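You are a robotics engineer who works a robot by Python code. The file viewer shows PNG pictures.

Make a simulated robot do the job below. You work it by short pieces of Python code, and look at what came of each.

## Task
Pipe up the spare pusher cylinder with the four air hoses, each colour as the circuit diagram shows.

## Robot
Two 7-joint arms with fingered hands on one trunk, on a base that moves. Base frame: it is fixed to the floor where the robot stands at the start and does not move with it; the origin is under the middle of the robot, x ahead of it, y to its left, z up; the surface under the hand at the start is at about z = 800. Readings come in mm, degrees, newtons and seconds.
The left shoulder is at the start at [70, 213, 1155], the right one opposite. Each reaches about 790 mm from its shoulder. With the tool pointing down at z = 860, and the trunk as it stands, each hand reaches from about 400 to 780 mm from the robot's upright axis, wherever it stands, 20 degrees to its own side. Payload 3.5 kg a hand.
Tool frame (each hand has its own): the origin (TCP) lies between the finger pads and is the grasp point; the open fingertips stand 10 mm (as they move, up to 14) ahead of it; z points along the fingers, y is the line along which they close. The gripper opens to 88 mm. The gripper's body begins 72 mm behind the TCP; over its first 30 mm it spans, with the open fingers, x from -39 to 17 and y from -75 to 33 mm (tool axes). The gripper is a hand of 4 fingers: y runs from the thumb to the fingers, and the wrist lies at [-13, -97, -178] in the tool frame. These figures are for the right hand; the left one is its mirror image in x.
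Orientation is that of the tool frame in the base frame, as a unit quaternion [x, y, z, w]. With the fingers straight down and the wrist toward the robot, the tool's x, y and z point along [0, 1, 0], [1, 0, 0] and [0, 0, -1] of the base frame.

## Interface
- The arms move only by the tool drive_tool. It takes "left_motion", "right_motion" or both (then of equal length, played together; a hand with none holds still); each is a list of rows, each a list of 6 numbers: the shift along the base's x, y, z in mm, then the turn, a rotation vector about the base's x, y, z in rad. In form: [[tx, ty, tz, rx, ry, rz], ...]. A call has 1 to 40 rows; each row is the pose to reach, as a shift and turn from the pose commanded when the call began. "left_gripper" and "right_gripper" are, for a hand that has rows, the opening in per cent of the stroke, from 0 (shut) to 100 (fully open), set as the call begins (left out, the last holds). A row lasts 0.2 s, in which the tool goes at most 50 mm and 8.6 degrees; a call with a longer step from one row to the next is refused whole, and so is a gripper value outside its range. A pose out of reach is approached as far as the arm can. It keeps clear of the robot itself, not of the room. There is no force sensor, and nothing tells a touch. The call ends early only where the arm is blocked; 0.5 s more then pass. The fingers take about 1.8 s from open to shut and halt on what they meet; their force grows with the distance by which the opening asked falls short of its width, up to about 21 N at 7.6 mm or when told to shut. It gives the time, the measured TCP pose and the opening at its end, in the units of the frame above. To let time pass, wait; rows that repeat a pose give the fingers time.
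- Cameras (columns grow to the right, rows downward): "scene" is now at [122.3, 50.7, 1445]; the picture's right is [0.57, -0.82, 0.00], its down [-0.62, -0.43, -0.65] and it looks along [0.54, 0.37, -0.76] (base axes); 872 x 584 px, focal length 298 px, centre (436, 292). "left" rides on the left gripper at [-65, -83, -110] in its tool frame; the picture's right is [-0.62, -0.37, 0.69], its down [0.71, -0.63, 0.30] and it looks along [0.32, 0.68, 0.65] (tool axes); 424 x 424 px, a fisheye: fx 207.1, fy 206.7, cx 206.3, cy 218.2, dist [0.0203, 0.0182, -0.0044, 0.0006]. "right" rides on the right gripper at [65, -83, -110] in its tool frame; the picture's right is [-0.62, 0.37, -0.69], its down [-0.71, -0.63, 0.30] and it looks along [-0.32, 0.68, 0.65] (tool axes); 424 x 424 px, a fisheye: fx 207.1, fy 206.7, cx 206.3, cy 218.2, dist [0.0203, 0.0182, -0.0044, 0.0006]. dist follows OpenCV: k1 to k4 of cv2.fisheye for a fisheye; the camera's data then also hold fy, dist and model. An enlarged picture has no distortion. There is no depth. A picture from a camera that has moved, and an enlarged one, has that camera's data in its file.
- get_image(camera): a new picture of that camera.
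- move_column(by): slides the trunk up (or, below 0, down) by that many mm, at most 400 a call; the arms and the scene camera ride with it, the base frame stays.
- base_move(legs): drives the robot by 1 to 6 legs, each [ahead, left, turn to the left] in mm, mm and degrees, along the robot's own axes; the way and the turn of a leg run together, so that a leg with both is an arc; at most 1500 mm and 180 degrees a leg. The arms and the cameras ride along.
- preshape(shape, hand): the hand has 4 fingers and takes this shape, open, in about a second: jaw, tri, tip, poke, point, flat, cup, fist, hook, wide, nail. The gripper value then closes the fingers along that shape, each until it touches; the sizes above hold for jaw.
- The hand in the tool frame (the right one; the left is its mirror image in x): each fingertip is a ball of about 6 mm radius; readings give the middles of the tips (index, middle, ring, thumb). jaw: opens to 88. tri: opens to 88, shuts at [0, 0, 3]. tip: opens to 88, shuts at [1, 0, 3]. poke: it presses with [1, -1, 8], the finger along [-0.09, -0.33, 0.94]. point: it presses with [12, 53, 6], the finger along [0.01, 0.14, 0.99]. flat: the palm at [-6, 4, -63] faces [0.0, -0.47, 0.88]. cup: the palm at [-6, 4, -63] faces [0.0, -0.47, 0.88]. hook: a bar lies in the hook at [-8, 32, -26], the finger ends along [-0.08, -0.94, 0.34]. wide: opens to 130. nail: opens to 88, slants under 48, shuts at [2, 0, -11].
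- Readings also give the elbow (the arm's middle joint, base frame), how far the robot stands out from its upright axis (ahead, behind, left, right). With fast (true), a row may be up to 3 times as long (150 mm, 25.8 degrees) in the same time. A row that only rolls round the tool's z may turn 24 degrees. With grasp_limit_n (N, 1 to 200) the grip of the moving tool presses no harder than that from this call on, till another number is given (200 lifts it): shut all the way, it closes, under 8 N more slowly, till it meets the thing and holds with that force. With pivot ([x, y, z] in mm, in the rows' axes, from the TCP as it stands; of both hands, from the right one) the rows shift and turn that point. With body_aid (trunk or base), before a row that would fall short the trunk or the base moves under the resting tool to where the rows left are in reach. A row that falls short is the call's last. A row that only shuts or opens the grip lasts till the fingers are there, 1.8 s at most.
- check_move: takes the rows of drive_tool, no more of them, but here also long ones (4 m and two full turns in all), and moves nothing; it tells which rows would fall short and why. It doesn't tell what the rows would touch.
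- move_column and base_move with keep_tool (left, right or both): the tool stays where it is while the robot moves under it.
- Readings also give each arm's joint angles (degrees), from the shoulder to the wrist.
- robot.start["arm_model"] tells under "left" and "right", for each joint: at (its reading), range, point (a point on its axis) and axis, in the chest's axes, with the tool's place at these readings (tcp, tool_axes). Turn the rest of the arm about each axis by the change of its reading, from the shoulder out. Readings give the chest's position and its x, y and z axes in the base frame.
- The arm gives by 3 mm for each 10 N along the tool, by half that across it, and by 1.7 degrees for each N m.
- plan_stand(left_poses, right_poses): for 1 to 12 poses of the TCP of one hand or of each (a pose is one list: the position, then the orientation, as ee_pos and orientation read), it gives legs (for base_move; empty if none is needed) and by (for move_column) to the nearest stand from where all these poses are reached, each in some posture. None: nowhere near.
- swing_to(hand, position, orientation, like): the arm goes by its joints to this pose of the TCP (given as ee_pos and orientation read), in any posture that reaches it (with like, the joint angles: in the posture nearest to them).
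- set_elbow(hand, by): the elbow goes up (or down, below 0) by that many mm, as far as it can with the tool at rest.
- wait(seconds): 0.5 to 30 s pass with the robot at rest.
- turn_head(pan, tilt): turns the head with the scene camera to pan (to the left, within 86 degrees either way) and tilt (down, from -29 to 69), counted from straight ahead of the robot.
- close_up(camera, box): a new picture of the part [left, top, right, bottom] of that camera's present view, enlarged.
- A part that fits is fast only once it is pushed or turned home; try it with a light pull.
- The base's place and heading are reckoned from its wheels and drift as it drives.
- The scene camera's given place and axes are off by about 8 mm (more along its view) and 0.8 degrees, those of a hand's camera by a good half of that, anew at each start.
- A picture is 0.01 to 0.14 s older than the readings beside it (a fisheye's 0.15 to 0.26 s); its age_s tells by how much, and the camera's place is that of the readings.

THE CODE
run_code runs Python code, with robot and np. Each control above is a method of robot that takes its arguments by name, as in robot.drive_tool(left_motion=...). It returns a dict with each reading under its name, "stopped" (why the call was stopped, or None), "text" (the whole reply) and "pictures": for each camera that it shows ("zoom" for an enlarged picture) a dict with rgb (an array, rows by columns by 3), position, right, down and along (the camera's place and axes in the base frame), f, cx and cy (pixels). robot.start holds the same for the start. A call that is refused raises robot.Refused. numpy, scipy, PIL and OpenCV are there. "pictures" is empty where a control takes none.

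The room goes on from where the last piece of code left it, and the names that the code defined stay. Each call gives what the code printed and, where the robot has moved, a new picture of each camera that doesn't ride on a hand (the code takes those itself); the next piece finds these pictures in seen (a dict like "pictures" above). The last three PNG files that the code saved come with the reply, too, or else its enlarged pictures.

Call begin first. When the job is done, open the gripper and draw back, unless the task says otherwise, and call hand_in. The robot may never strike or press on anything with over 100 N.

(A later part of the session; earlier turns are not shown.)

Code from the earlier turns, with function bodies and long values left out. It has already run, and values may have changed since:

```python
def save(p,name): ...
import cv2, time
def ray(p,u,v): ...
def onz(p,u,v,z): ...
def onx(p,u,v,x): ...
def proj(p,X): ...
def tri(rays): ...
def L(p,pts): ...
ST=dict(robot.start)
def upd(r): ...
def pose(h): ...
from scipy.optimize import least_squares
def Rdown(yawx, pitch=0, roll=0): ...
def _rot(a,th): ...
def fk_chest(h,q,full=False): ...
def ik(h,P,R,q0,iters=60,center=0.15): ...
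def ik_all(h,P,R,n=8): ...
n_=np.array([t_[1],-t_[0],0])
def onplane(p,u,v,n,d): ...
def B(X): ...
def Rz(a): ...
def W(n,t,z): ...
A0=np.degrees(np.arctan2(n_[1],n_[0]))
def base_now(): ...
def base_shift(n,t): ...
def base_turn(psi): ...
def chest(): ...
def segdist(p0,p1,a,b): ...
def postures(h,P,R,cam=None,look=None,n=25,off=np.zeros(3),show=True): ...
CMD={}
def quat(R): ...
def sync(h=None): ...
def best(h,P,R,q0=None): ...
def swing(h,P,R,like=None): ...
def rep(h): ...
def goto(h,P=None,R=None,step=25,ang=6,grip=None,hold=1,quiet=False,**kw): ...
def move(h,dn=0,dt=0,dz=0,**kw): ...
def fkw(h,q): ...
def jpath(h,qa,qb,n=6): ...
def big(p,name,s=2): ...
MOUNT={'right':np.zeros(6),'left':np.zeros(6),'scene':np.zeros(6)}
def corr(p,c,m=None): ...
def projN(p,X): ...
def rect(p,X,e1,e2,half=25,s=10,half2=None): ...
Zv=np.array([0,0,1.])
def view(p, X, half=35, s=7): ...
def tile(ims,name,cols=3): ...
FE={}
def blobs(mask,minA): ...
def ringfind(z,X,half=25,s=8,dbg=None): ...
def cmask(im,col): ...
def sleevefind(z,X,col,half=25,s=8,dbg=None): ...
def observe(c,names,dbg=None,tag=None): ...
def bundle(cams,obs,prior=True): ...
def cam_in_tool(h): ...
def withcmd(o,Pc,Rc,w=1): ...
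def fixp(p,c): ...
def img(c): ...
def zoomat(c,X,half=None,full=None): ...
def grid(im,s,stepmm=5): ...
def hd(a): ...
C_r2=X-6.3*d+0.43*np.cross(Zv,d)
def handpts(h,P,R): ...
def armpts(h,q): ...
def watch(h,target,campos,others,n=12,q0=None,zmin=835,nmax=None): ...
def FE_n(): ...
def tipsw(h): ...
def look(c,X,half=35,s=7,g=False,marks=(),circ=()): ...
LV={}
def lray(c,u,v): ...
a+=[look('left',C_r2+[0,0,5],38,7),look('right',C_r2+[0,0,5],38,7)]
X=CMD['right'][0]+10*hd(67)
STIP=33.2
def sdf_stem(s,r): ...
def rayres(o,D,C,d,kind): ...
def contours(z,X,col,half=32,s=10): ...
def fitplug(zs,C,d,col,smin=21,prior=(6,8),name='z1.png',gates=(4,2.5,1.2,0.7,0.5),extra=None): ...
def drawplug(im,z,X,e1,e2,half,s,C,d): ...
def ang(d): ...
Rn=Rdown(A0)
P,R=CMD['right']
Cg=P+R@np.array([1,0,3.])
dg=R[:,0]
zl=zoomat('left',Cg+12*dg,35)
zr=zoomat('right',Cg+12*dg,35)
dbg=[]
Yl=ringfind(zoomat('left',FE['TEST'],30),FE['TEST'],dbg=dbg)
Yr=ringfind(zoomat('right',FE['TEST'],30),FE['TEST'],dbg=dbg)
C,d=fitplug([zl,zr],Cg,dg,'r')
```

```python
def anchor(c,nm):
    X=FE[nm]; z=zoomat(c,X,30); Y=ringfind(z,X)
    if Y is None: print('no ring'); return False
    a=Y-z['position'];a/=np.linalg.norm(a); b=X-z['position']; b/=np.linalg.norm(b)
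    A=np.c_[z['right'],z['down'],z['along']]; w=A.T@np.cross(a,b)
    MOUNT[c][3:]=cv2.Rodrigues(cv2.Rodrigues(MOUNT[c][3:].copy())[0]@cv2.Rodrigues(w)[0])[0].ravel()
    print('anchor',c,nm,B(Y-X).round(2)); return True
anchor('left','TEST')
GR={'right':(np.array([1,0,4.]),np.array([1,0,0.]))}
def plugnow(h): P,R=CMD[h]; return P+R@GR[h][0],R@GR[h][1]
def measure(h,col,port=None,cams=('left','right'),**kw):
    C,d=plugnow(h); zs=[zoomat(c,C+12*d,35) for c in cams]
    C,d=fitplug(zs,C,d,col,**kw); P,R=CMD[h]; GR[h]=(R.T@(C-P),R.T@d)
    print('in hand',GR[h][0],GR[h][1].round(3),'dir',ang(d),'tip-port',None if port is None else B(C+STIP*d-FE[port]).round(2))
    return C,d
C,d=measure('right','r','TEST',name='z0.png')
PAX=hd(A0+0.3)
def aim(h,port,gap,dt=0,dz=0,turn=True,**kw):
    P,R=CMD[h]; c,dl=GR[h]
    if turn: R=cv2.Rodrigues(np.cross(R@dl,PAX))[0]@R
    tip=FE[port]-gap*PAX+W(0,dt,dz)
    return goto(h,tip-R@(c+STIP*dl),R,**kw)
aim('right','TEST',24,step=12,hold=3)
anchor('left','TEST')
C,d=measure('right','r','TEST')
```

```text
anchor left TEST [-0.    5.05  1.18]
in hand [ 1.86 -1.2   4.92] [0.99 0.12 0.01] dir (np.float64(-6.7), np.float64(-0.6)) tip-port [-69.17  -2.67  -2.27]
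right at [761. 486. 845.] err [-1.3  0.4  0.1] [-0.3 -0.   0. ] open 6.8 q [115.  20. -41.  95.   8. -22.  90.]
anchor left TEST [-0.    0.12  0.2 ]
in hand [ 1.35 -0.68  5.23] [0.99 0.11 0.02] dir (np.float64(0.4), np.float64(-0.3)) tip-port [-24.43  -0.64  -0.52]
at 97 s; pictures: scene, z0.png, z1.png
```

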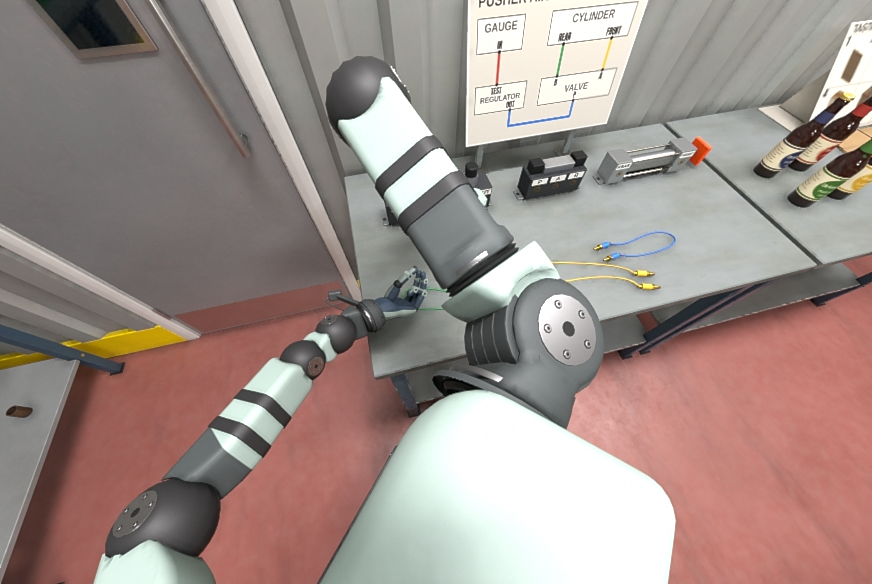

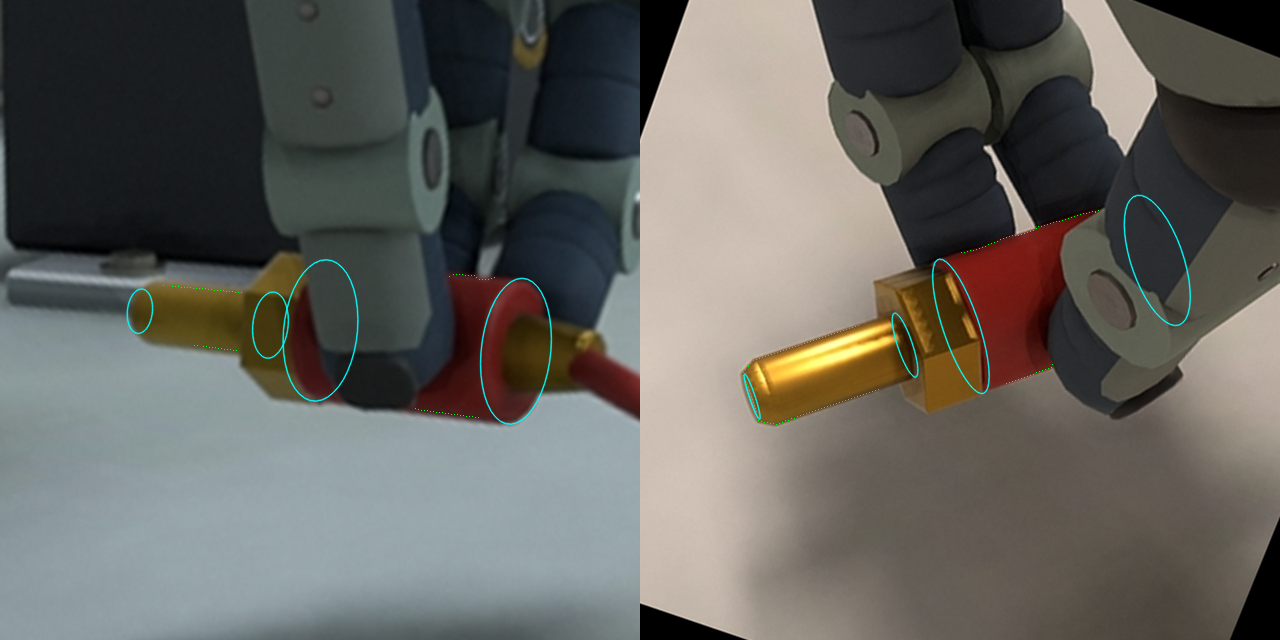

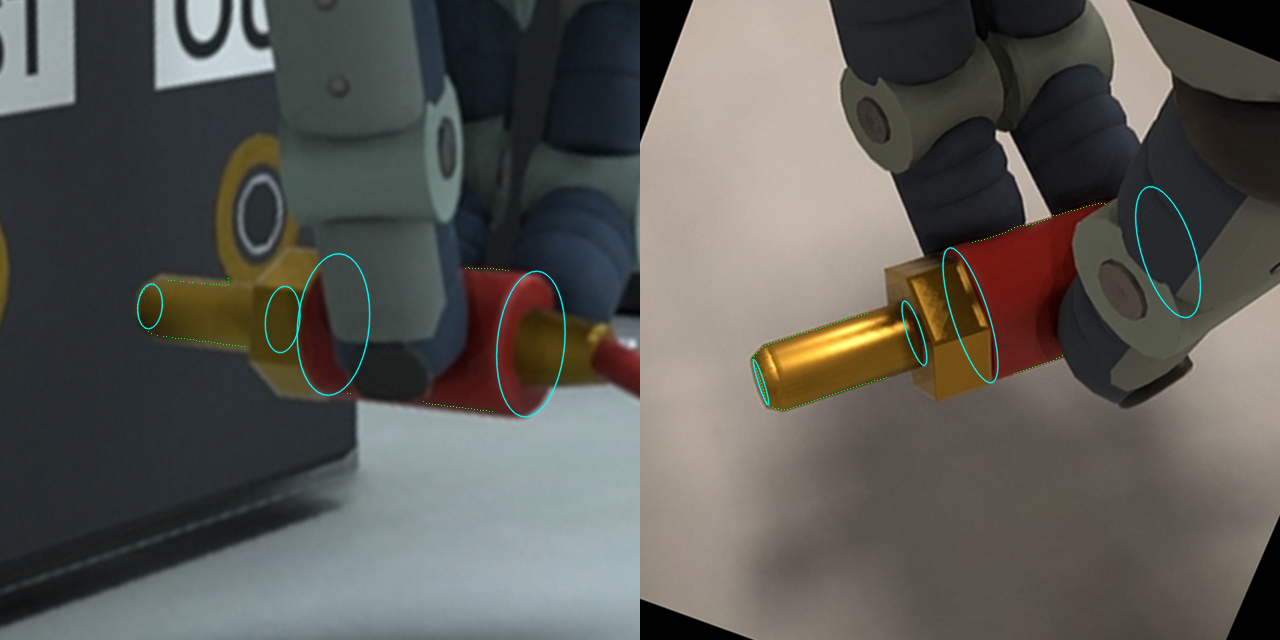

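```python
aim('right','TEST',3,step=6,hold=3); print(ST['right_fingertips'])
def check(c,h,port,name='z1.png',half=26,s=12):
    C,d=plugnow(h); X=FE[port]-10*PAX
    im=look(c,X,half,s,marks=[FE[port]]); L=LV[c]; im2=im.copy(); drawplug(im2,L['z'],X,L['e1'],L['e2'],half,s,C,d)
    if name: tile([im,im2],name)
    return im,im2
_=check('left','right','TEST')
```

```text
right at [784.3 486.  845.2] err [ 0.5 -0.3 -0.1] [-0.3  0.3  0.1] open 6.8 q [113.  22. -41.  89.   8. -26.  89.]
[[6.2, 10.3, 3.0], [-7.2, 8.9, 2.5], [-21.1, -3.5, -55.6], [1.1, -10.5, 1.8]]
at 99 s; pictures: scene, z1.png
```

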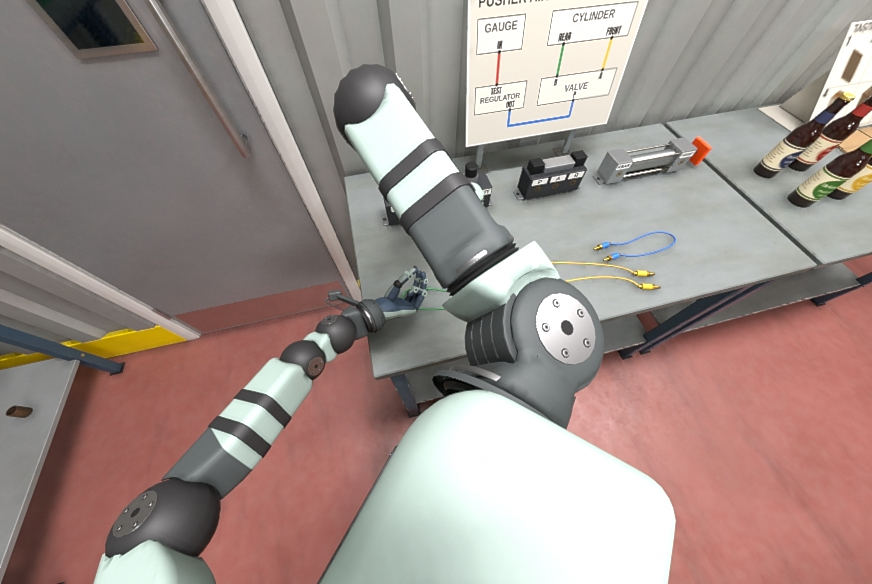

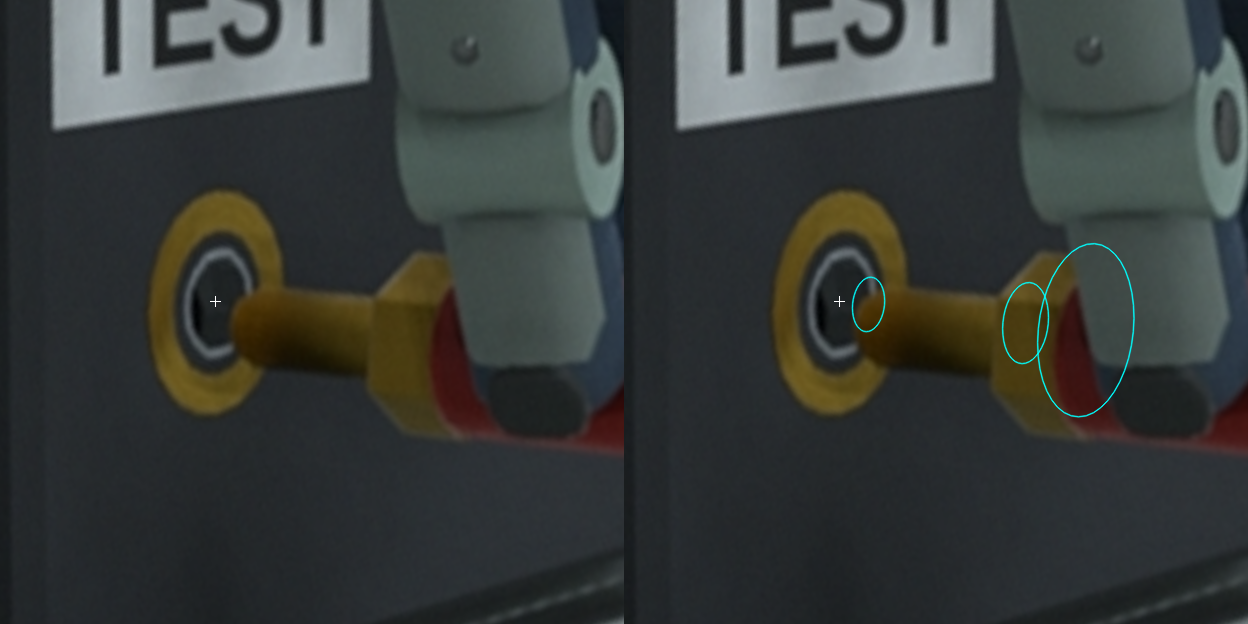

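```python
aim('right','TEST',1.5,dz=1.7,turn=False,hold=3)
_=check('left','right','TEST')
```

```text
right at [785.8 486.6 846.5] err [ 0.6  0.3 -0.5] [-0.2  0.2  0.1] open 6.8 q [113.  22. -41.  89.   8. -26.  89.]
at 100 s; pictures: scene, z1.png
```

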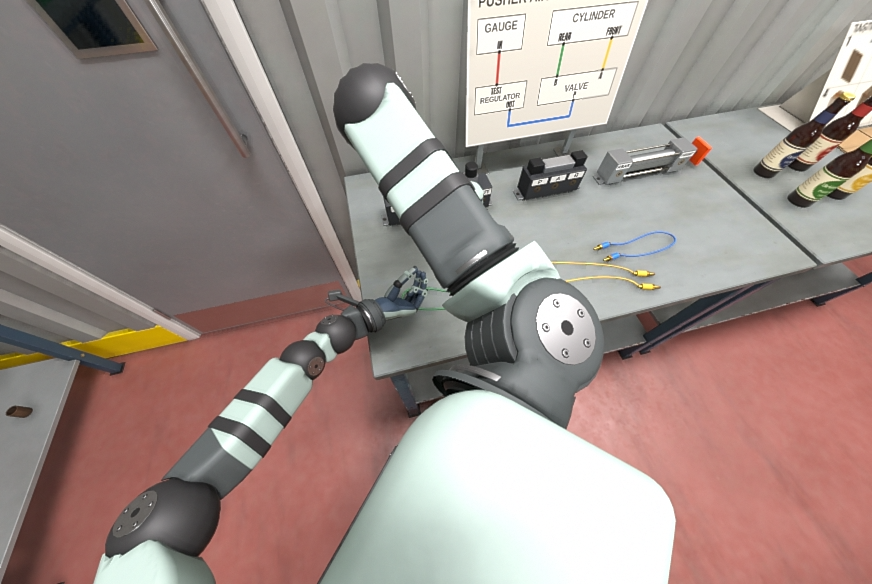

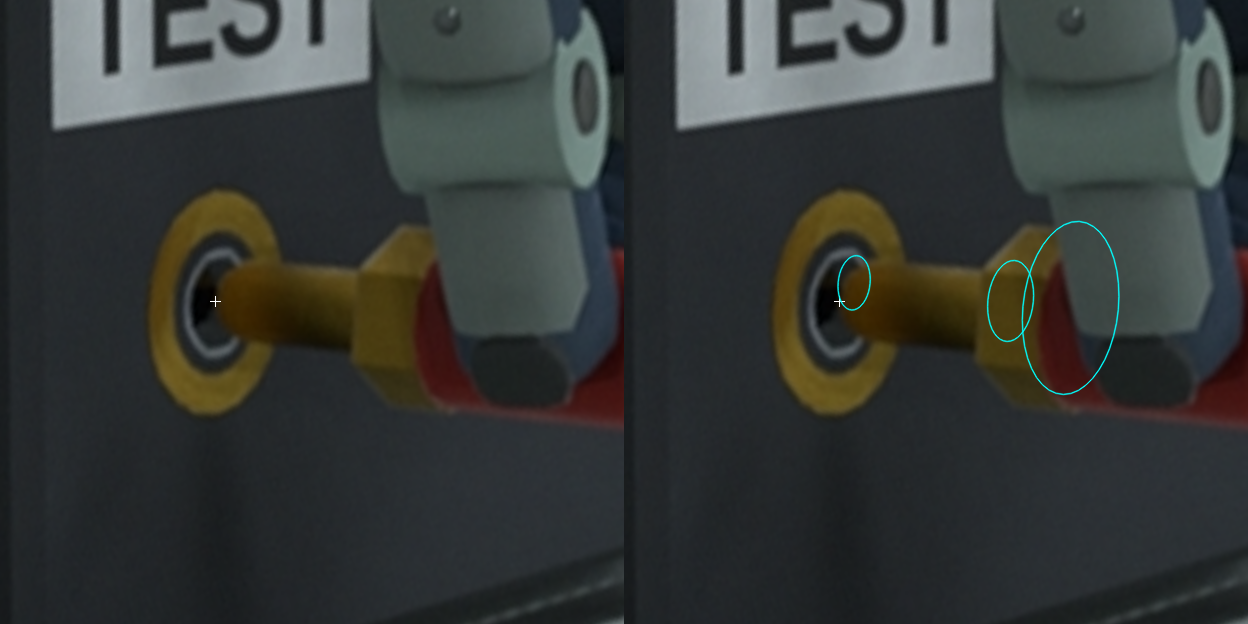

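```python
aim('right','TEST',-5.5,dz=1.6,turn=False,step=2,hold=3); print(ST['right_fingertips'])
_=check('left','right','TEST')
```

```text
right at [791.1 485.8 845.3] err [-1.1 -0.5 -1.6] [-0.3  0.3  0.1] open 7.4 q [112.  22. -41.  87.   8. -28.  88.]
[[6.2, 10.3, 3.0], [-7.2, 8.9, 2.5], [-21.1, -3.5, -55.6], [0.0, -10.3, 2.5]]
at 101 s; pictures: scene, z1.png
```

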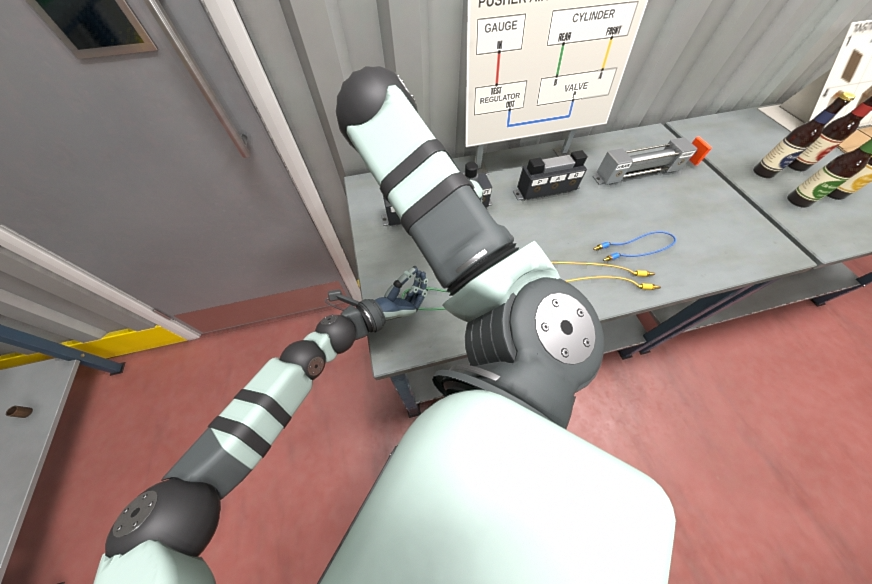

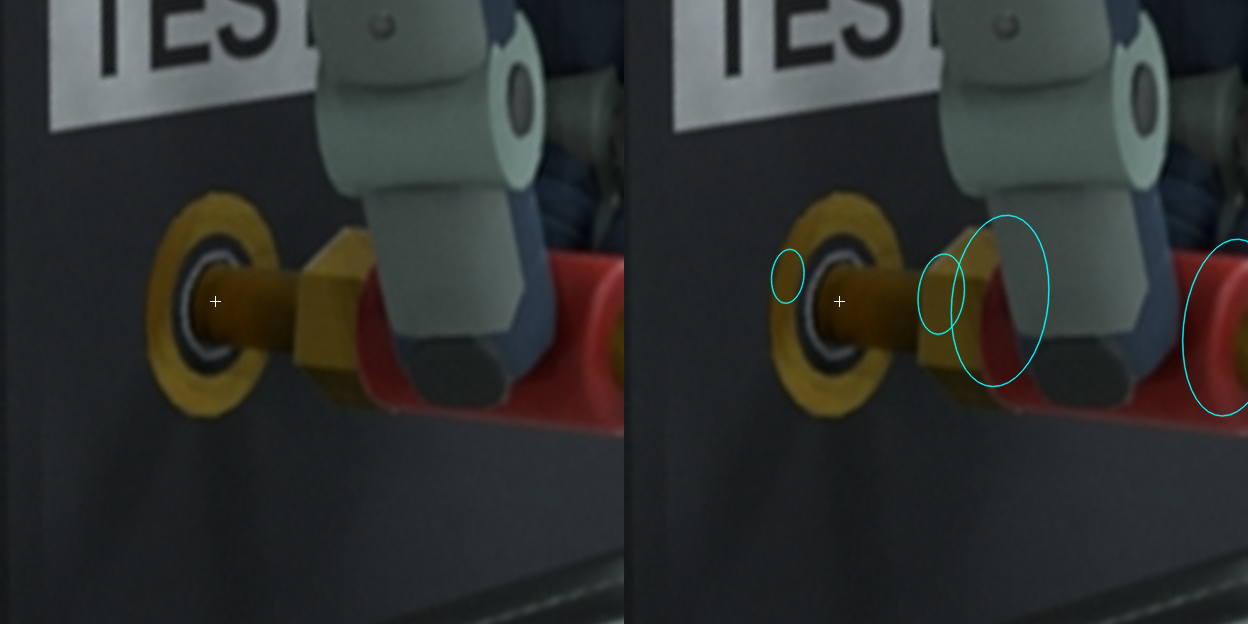

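```python
aim('right','TEST',-12,dz=1.8,turn=False,step=2,hold=2); a=check('left','right','TEST',None)[0]
aim('right','TEST',-17,dz=1.8,turn=False,step=1.5,hold=3); print(ST['right_fingertips'])
b=check('left','right','TEST',None)[0]; tile([a,b],'z1.png')
```

```text
right at [795.  484.6 845.9] err [-3.7 -1.8 -1.2] [ 0.   0.2 -0.3] open 7.4 q [112.  23. -41.  85.   8. -28.  88.]
right at [799.8 486.4 846.8] err [-4.   0.  -0.3] [-0.   0.4 -0.3] open 7.3 q [111.  24. -41.  84.   8. -30.  88.]
[[6.2, 10.3, 3.0], [-7.0, 9.1, 3.2], [-21.1, -3.5, -55.6], [-1.7, -10.6, 1.6]]
at 104 s; pictures: scene, z1.png
```

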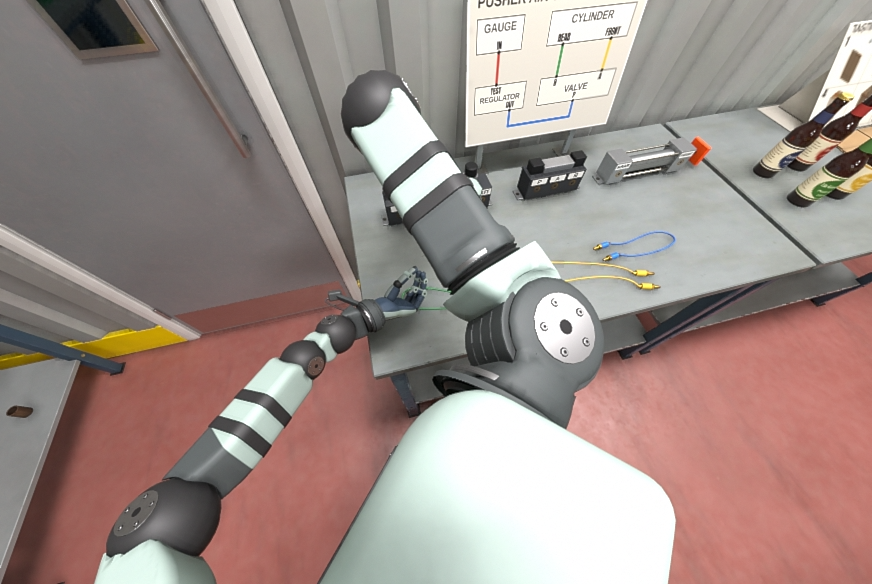

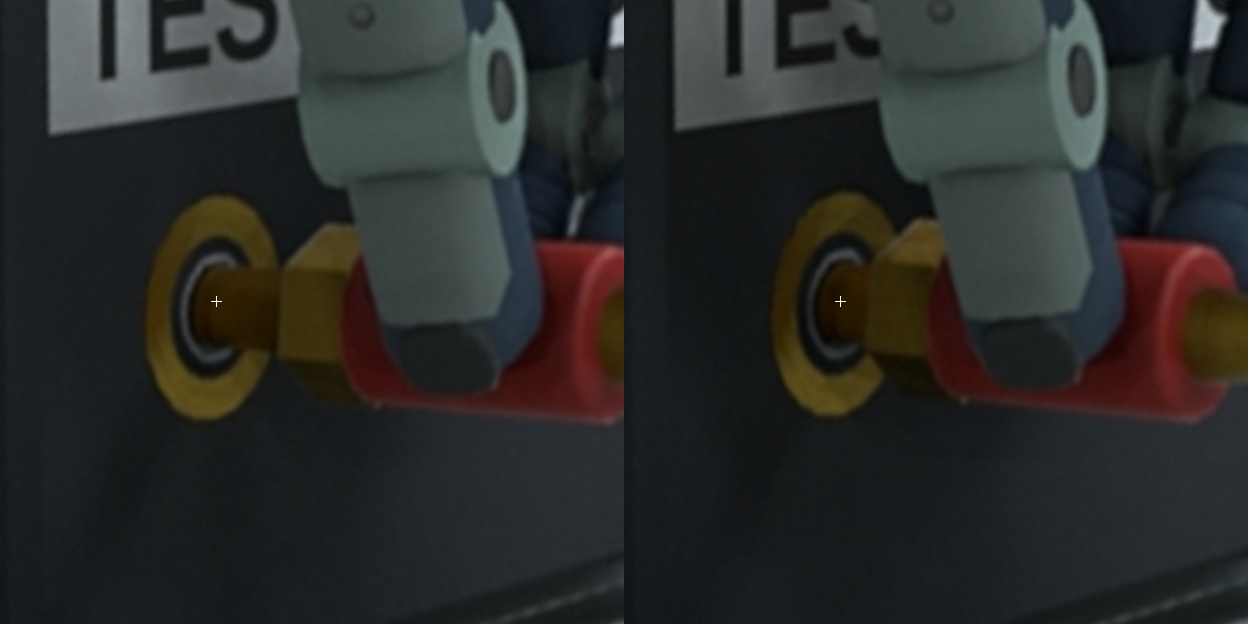

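```python
ims=[]
for g in(-20,-23):
    aim('right','TEST',g,dz=1.2,turn=False,step=1.5,hold=2); print(ST['right_fingertips']); ims.append(check('left','right','TEST',None)[0])
tile(ims,'z1.png')
```

```text
right at [800.8 485.2 848.1] err [-5.9 -1.2  1.6] [-0.1  0.5 -0.5] open 7.2 q [111.  24. -41.  83.   8. -30.  88.]
[[7.8, 8.5, 2.8], [-7.0, 9.0, 2.8], [-21.1, -3.5, -55.6], [-1.7, -10.6, 1.6]]
right at [804.9 484.1 849.8] err [-4.8 -2.4  3.3] [-0.1  0.  -0.6] open 6.1 q [111.  24. -41.  82.   8. -31.  88.]
[[6.9, 7.4, 1.9], [-5.6, 9.0, 3.1], [-21.1, -3.5, -55.6], [-2.6, -7.0, 1.2]]
at 106 s; pictures: scene, z1.png
```

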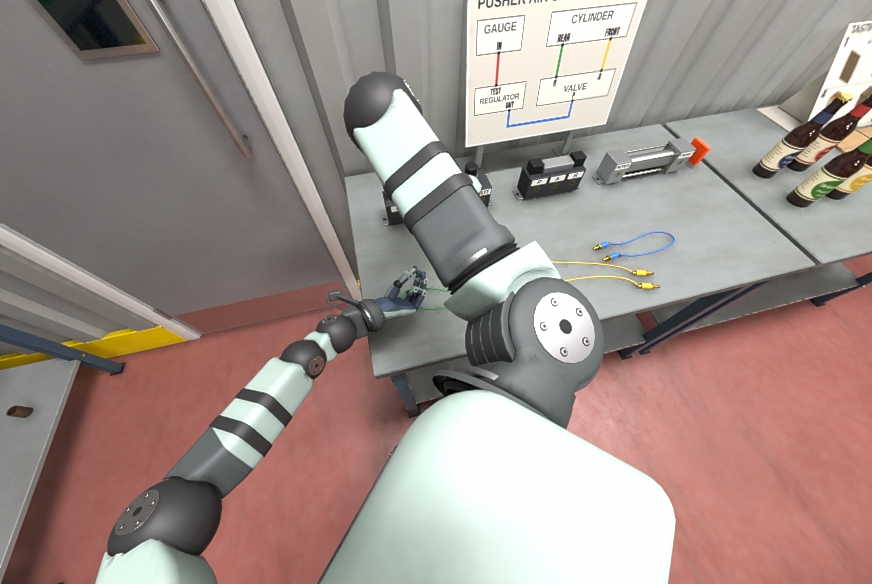

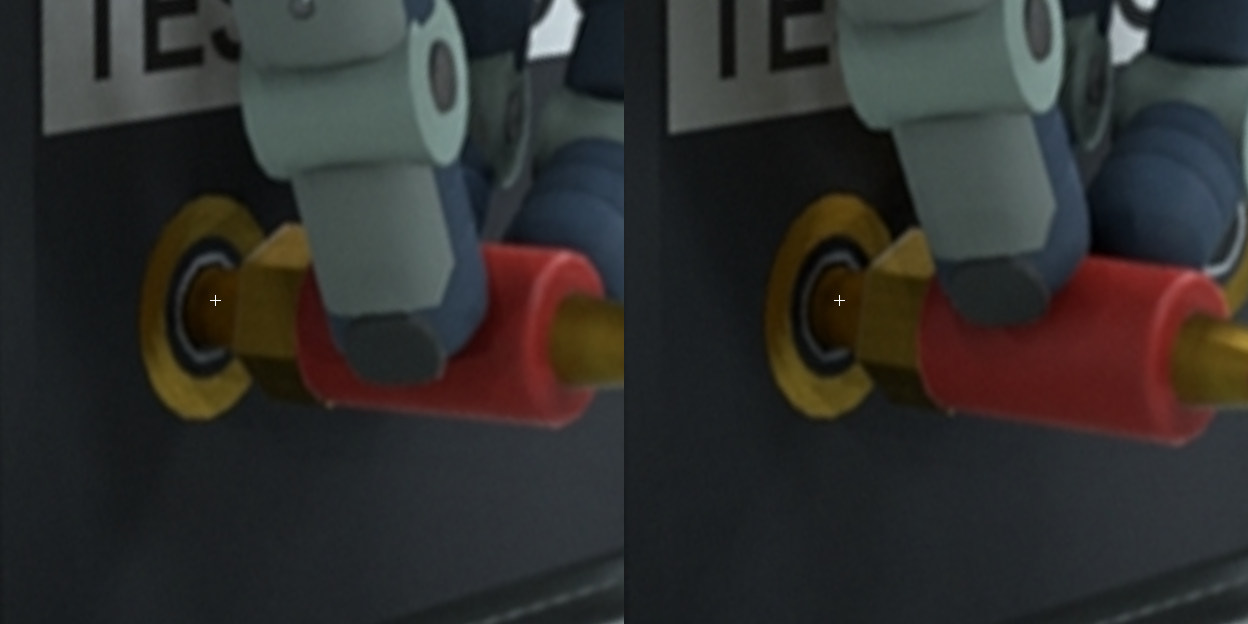

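```python
move('right',dn=-5,dz=1,step=3,hold=0,grip=30); goto('right',hold=5)
a=check('left','right','TEST',None)[0]
move('right',dn=-60,dz=25,step=12,hold=3)
b=check('left','right','TEST',None)[0]
tile([a,b],'z1.png')
C=FE['TEST']-22*PAX; zs=[zoomat(c,C+12*PAX,35) for c in('left','right')]
tile([view(z,C+12*PAX,32,10)[0] for z in zs],'z0.png')
```

```text
right at [804.7 487.6 848.2] err [-0.1  1.2  0.7] [-0.1  0.1 -0.2] open 26.2 q [111.  24. -41.  83.   8. -30.  88.]
right at [804.3 484.8 846.5] err [-0.5 -1.6 -1. ] [-0.1  0.1 -0.2] open 26.3 q [111.  24. -41.  83.   8. -30.  88.]
right at [744.2 486.9 873. ] err [-0.5  0.5  0.5] [-0.1  0.   0.1] open 26.3 q [120.  17. -44. 102.   8. -21.  89.]
at 110 s; pictures: scene, z1.png, z0.png
```

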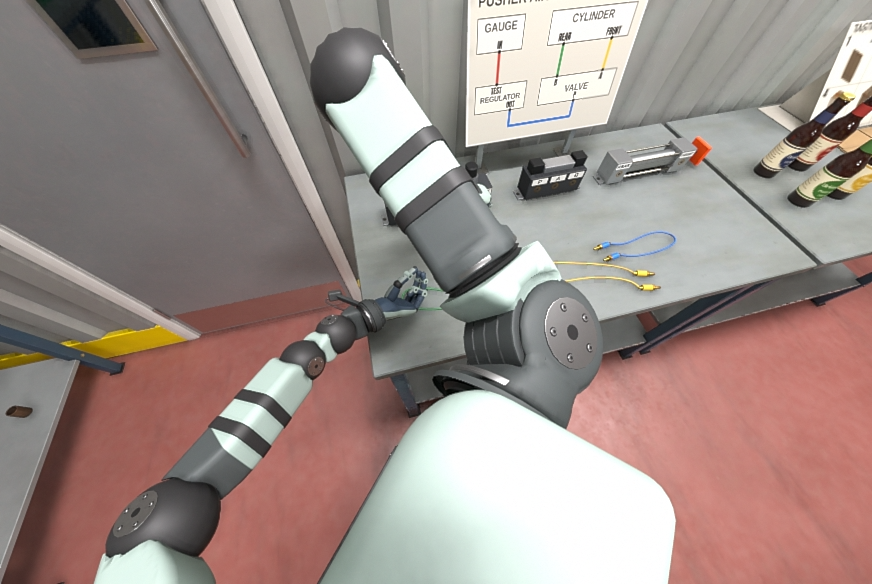

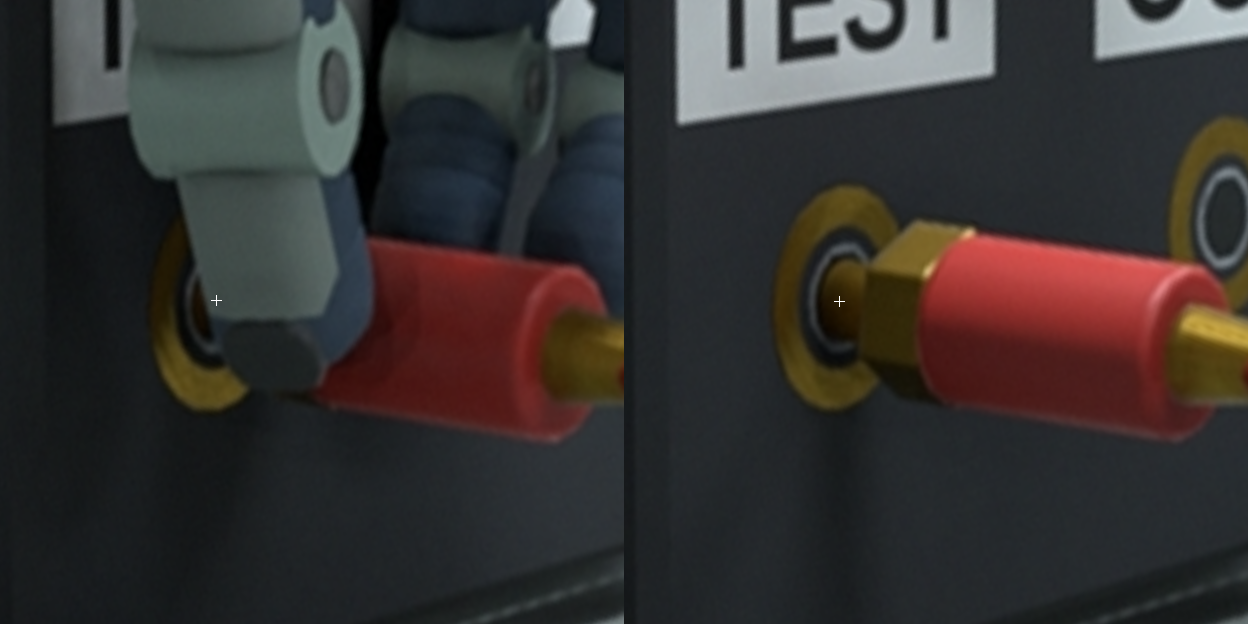

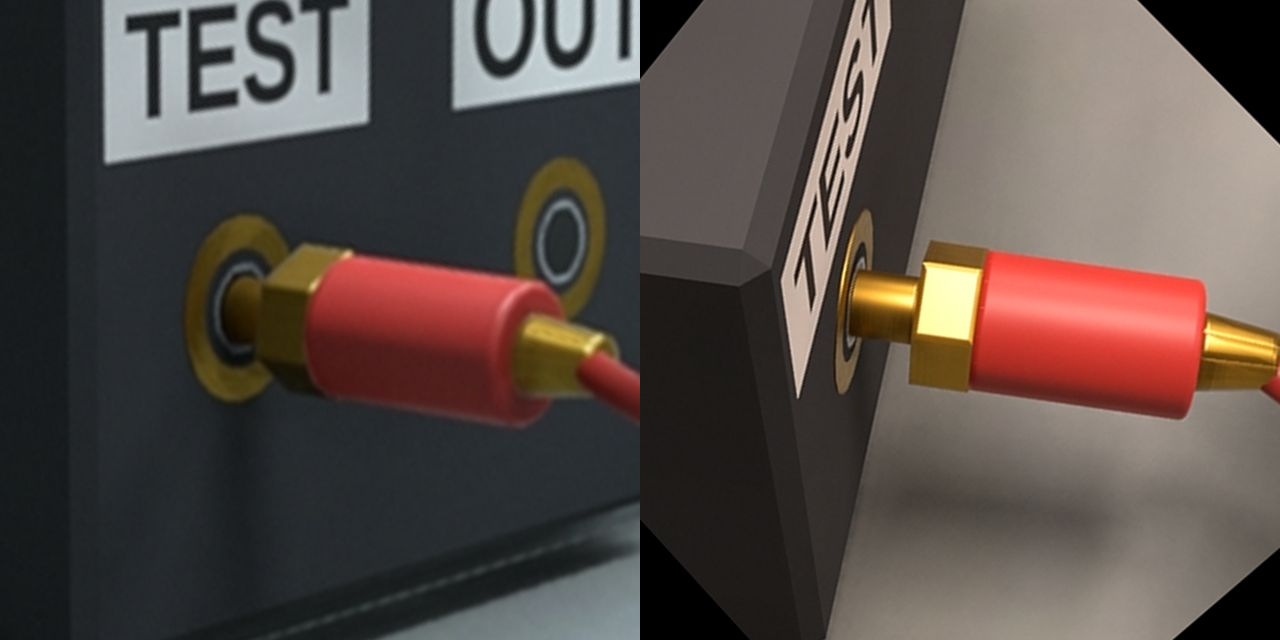

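```python
move('right',dz=25,hold=0)
upd(robot.preshape(shape='tip',hand='right'))
goto('right',grip=28,hold=6); print(ST['right_fingertips'])
Xt=FE['TEST']-42*PAX
goto('right',Xt+[0,0,30],Rdown(A0+0.3),step=12,hold=1)
goto('right',Xt+[0,0,1],step=8,hold=3)
tile([look('left',Xt+12*PAX,32,10),look('right',Xt+12*PAX,32,10)],'z1.png')
```

```text
right at [744.7 486.8 895.8] err [-0.   0.4 -1.7] [-0.1  0.   0.1] open 26.3 q [124.  16. -46. 104.   8. -23.  87.]
right at [744.7 485.9 896.8] err [ 0.  -0.5 -0.7] [-0.1  0.   0.1] open 25.2 q [124.  16. -46. 104.   8. -23.  87.]
[[-0.4, 17.6, 2.8], [-7.0, -2.9, -38.9], [-20.7, -5.8, -47.1], [0.2, -19.6, 2.5]]
right at [779.  487.9 869.7] err [-0.3  0.9 -0.3] [ 0.  -0.1 -0.1] open 25.2 q [116.  21. -42.  88.   9. -34.  92.]
right at [778.9 487.9 842.5] err [-0.4  0.8  1.5] [ 0.1 -0.1 -0.1] open 25.2 q [112.  23. -40.  86.  10. -32.  93.]
at 118 s; pictures: scene, z1.png
```

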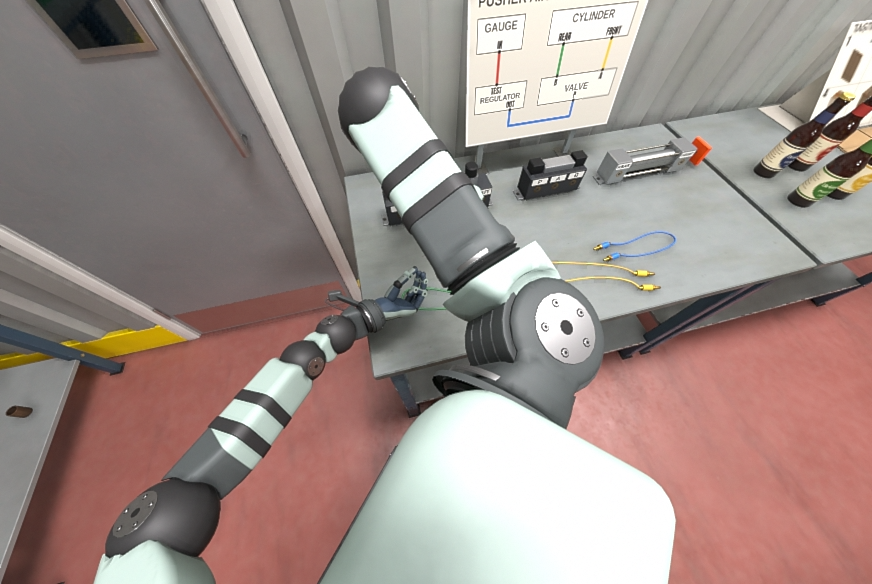

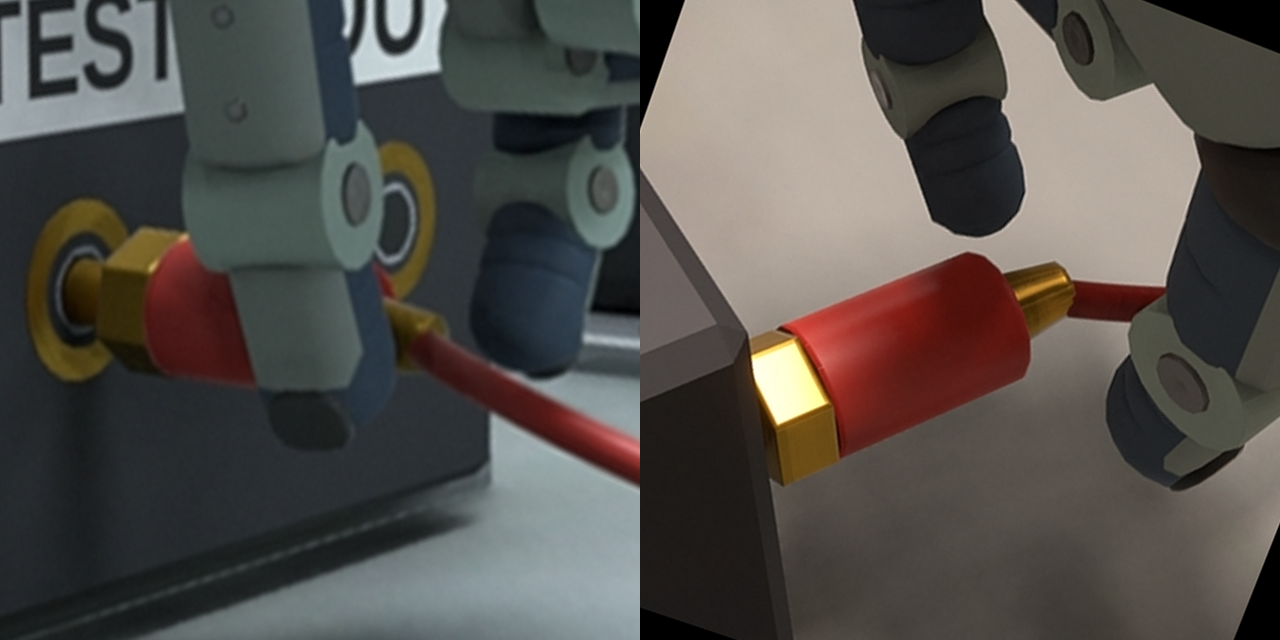

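```python
goto('right',grip=0,hold=8,grasp_limit_n=10); print(ST['right_fingertips'])
Xv=FE['TEST']-22*PAX
ims=[look('left',Xv,28,8)]
for k in range(5):
    move('right',dn=2.5,step=1.5,hold=2); print(ST['right_fingertips'][0],ST['right_fingertips'][3]); ims.append(look('left',Xv,28,8))
    if B(pose('right')[0]-CMD['right'][0])[0]<-7: break
tile(ims,'z1.png')
```

```text
right at [777.9 486.5 842.1] err [-1.4 -0.6  1.1] [-0.   0.1 -0.5] open 0.1 q [112.  23. -40.  86.  10. -32.  93.]
[[6.5, 7.2, 3.7], [-6.9, -1.6, -50.1], [-21.6, -5.3, -53.7], [2.3, -6.5, 2.4]]
right at [777.5 486.  841.4] err [-4.3 -1.1  0.4] [-0.1  0.2 -0.6] open 0.1 q [112.  23. -40.  85.  10. -33.  93.]
[6.5, 7.2, 3.7] [1.4, -6.3, 2.6]
right at [779.2 486.  841.9] err [-5.1 -1.1  0.9] [-0.   0.3 -0.6] open 0.1 q [112.  24. -40.  85.  10. -34.  93.]
[6.5, 7.2, 3.7] [0.3, -6.6, 2.5]
right at [780.3 485.7 841.2] err [-6.5 -1.4  0.2] [-0.2  0.6 -0.7] open 0.1 q [111.  24. -39.  84.  10. -34.  93.]
[6.1, 7.1, 4.9] [-0.3, -6.7, 2.4]
right at [780.3 484.6 841.5] err [-9.  -2.5  0.5] [-0.1  0.7 -0.8] open 0.1 q [111.  24. -39.  83.   9. -35.  93.]
[6.1, 7.1, 4.9] [-0.3, -6.7, 2.4]
at 124 s; pictures: scene, z1.png
```

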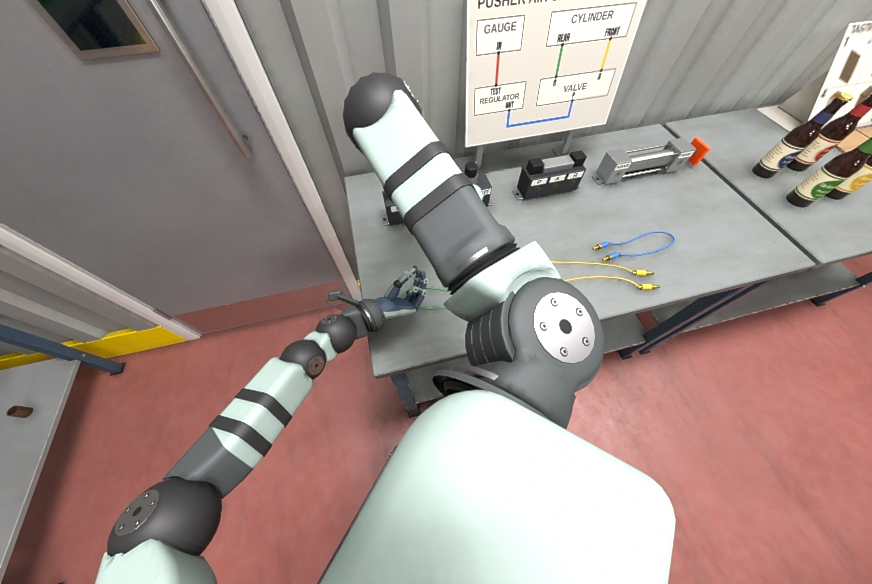

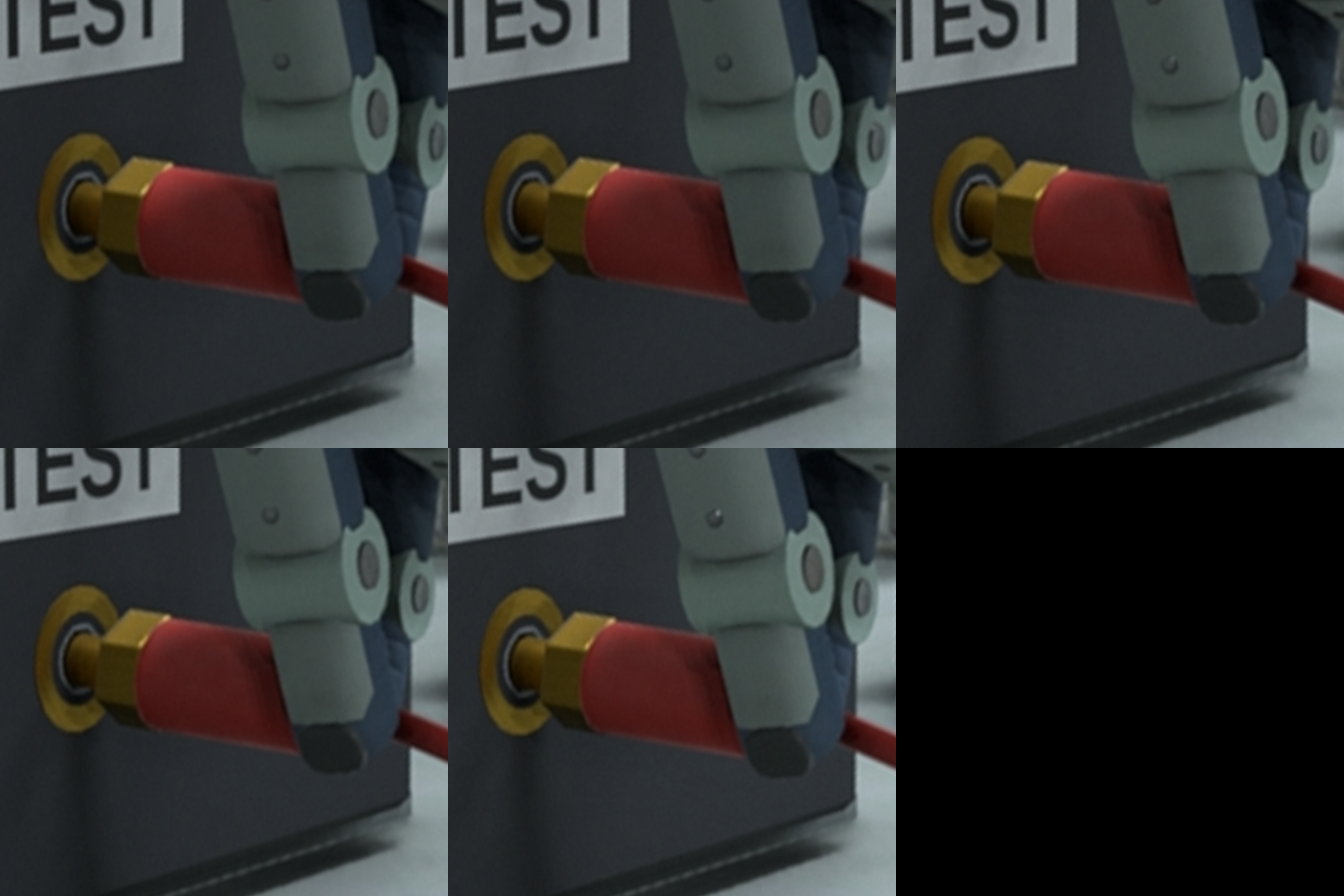

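```python
move('right',dn=-4,dz=2,dt=0.7,step=2,hold=2)
ims=[look('left',Xv,28,8)]
def wiggle(h,r,turns=2,dn=0,per=8):
    rows=[]
    N=turns*per
    for k in range(1,N+1):
        a=2*np.pi*k/per; rows.append([float(x) for x in np.r_[W(dn*k/N,r*np.cos(a),r*np.sin(a)),0,0,0]])
    rows+=[[float(x) for x in np.r_[W(dn,0,0),0,0,0]]]*3
    r_=upd(robot.drive_tool(**{h+'_motion':rows}))
    if r_.get('stopped'): sync(h)
    else: CMD[h]=(CMD[h][0]+W(dn,0,0),CMD[h][1])
    rep(h)
wiggle('right',1.5); ims.append(look('left',Xv,28,8))
wiggle('right',2.5,dn=1); ims.append(look('left',Xv,28,8))
tile(ims,'z1.png'); print(ST['right_fingertips'])
```

```text
right at [780.7 485.5 843.7] err [-4.5 -2.3  0.7] [-0.   0.3 -0.7] open 0.1 q [112.  24. -40.  84.  10. -34.  93.]
right at [781.6 486.8 843.3] err [-3.7 -1.   0.3] [-0.1  0.2 -0.6] open 0.1 q [112.  24. -39.  84.  10. -34.  93.]
right at [782.1 487.  843.1] err [-4.2 -0.8  0.1] [-0.1  0.2 -0.6] open 0.1 q [112.  24. -39.  84.  10. -34.  93.]
[[7.0, 5.6, 4.6], [-6.9, -1.6, -50.1], [-21.1, -3.4, -55.2], [-2.1, -5.6, 2.3]]
at 133 s; pictures: scene, z1.png
```

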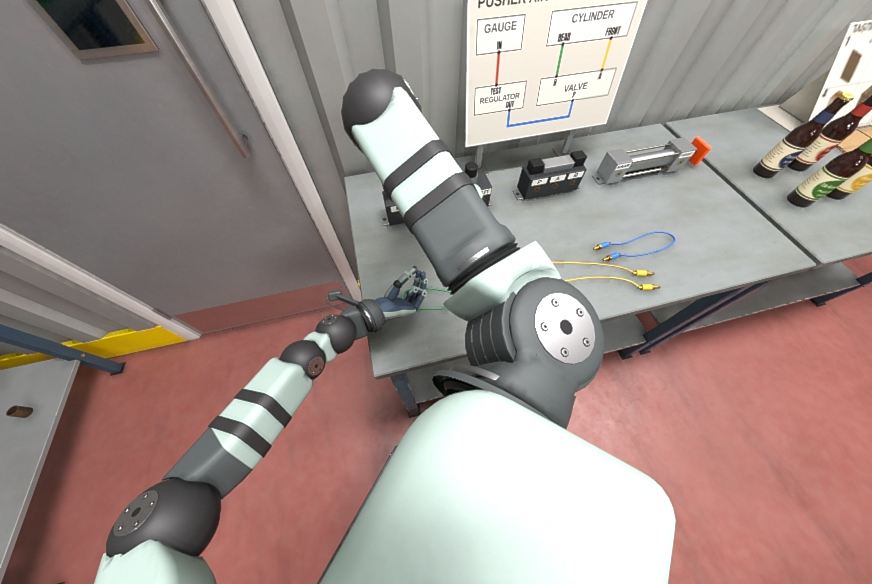

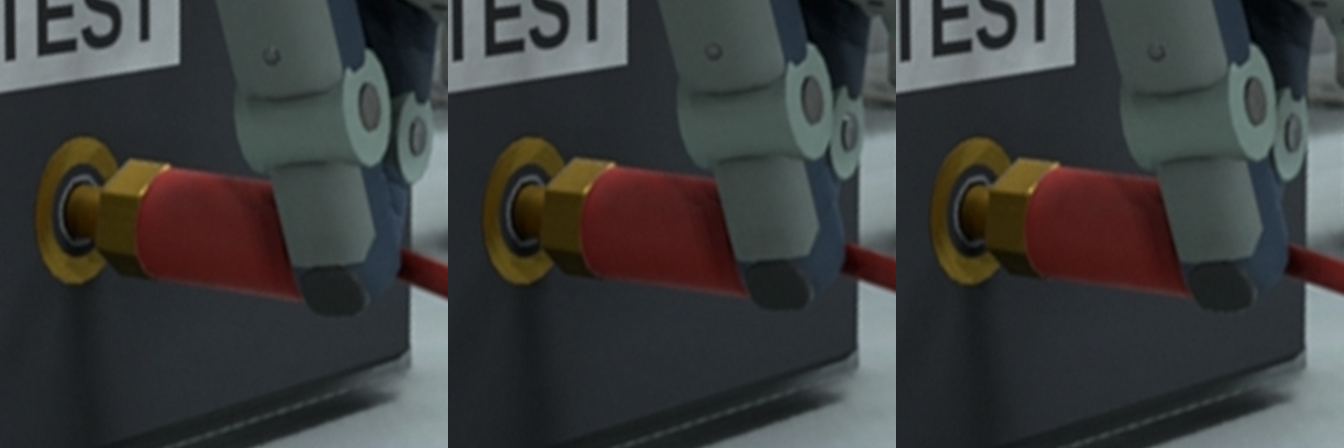

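```python
ims=[]
for dn in(-5,-2,-1.5,-1.5,-1.5,-1.5):
    move('right',dn=dn,step=2.5,hold=2); print(ST['right_fingertips'][0],ST['right_fingertips'][3]); ims.append(look('left',Xv,28,8))
tile(ims,'z1.png')
```

```text
right at [779.4 486.9 843.8] err [-1.8 -0.9  0.8] [-0.1  0.2 -0.3] open 0.1 q [112.  23. -39.  85.  10. -33.  93.]
[7.0, 5.6, 4.6] [-0.4, -6.3, 3.1]
right at [780.3 487.9 842.9] err [ 1.1  0.1 -0.1] [-0.1  0.1 -0.2] open 0.1 q [112.  23. -39.  86.  10. -33.  93.]
[7.0, 5.6, 4.6] [-0.4, -6.3, 3.1]
right at [779.4 487.5 843.5] err [ 1.6 -0.3  0.5] [0. 0. 0.] open 0.1 q [112.  22. -40.  86.   9. -32.  94.]
[7.0, 5.6, 4.6] [-1.0, -6.8, 2.7]
right at [779.3 487.8 842.8] err [ 3.   0.  -0.2] [0. 0. 0.] open 0.1 q [112.  22. -40.  87.   9. -32.  94.]
[7.0, 5.6, 4.6] [-1.0, -6.8, 2.7]
right at [775.9 488.5 843.6] err [1.1 0.7 0.6] [0. 0. 0.] open 0.1 q [112.  22. -40.  87.   9. -32.  94.]
[7.0, 5.6, 4.6] [-1.0, -6.8, 2.7]
right at [775.8 488.1 842.2] err [ 2.5  0.3 -0.8] [0. 0. 0.] open 0.1 q [113.  22. -40.  88.   9. -32.  94.]
[7.0, 5.6, 4.6] [-1.0, -6.8, 2.7]
at 138 s; pictures: scene, z1.png
```

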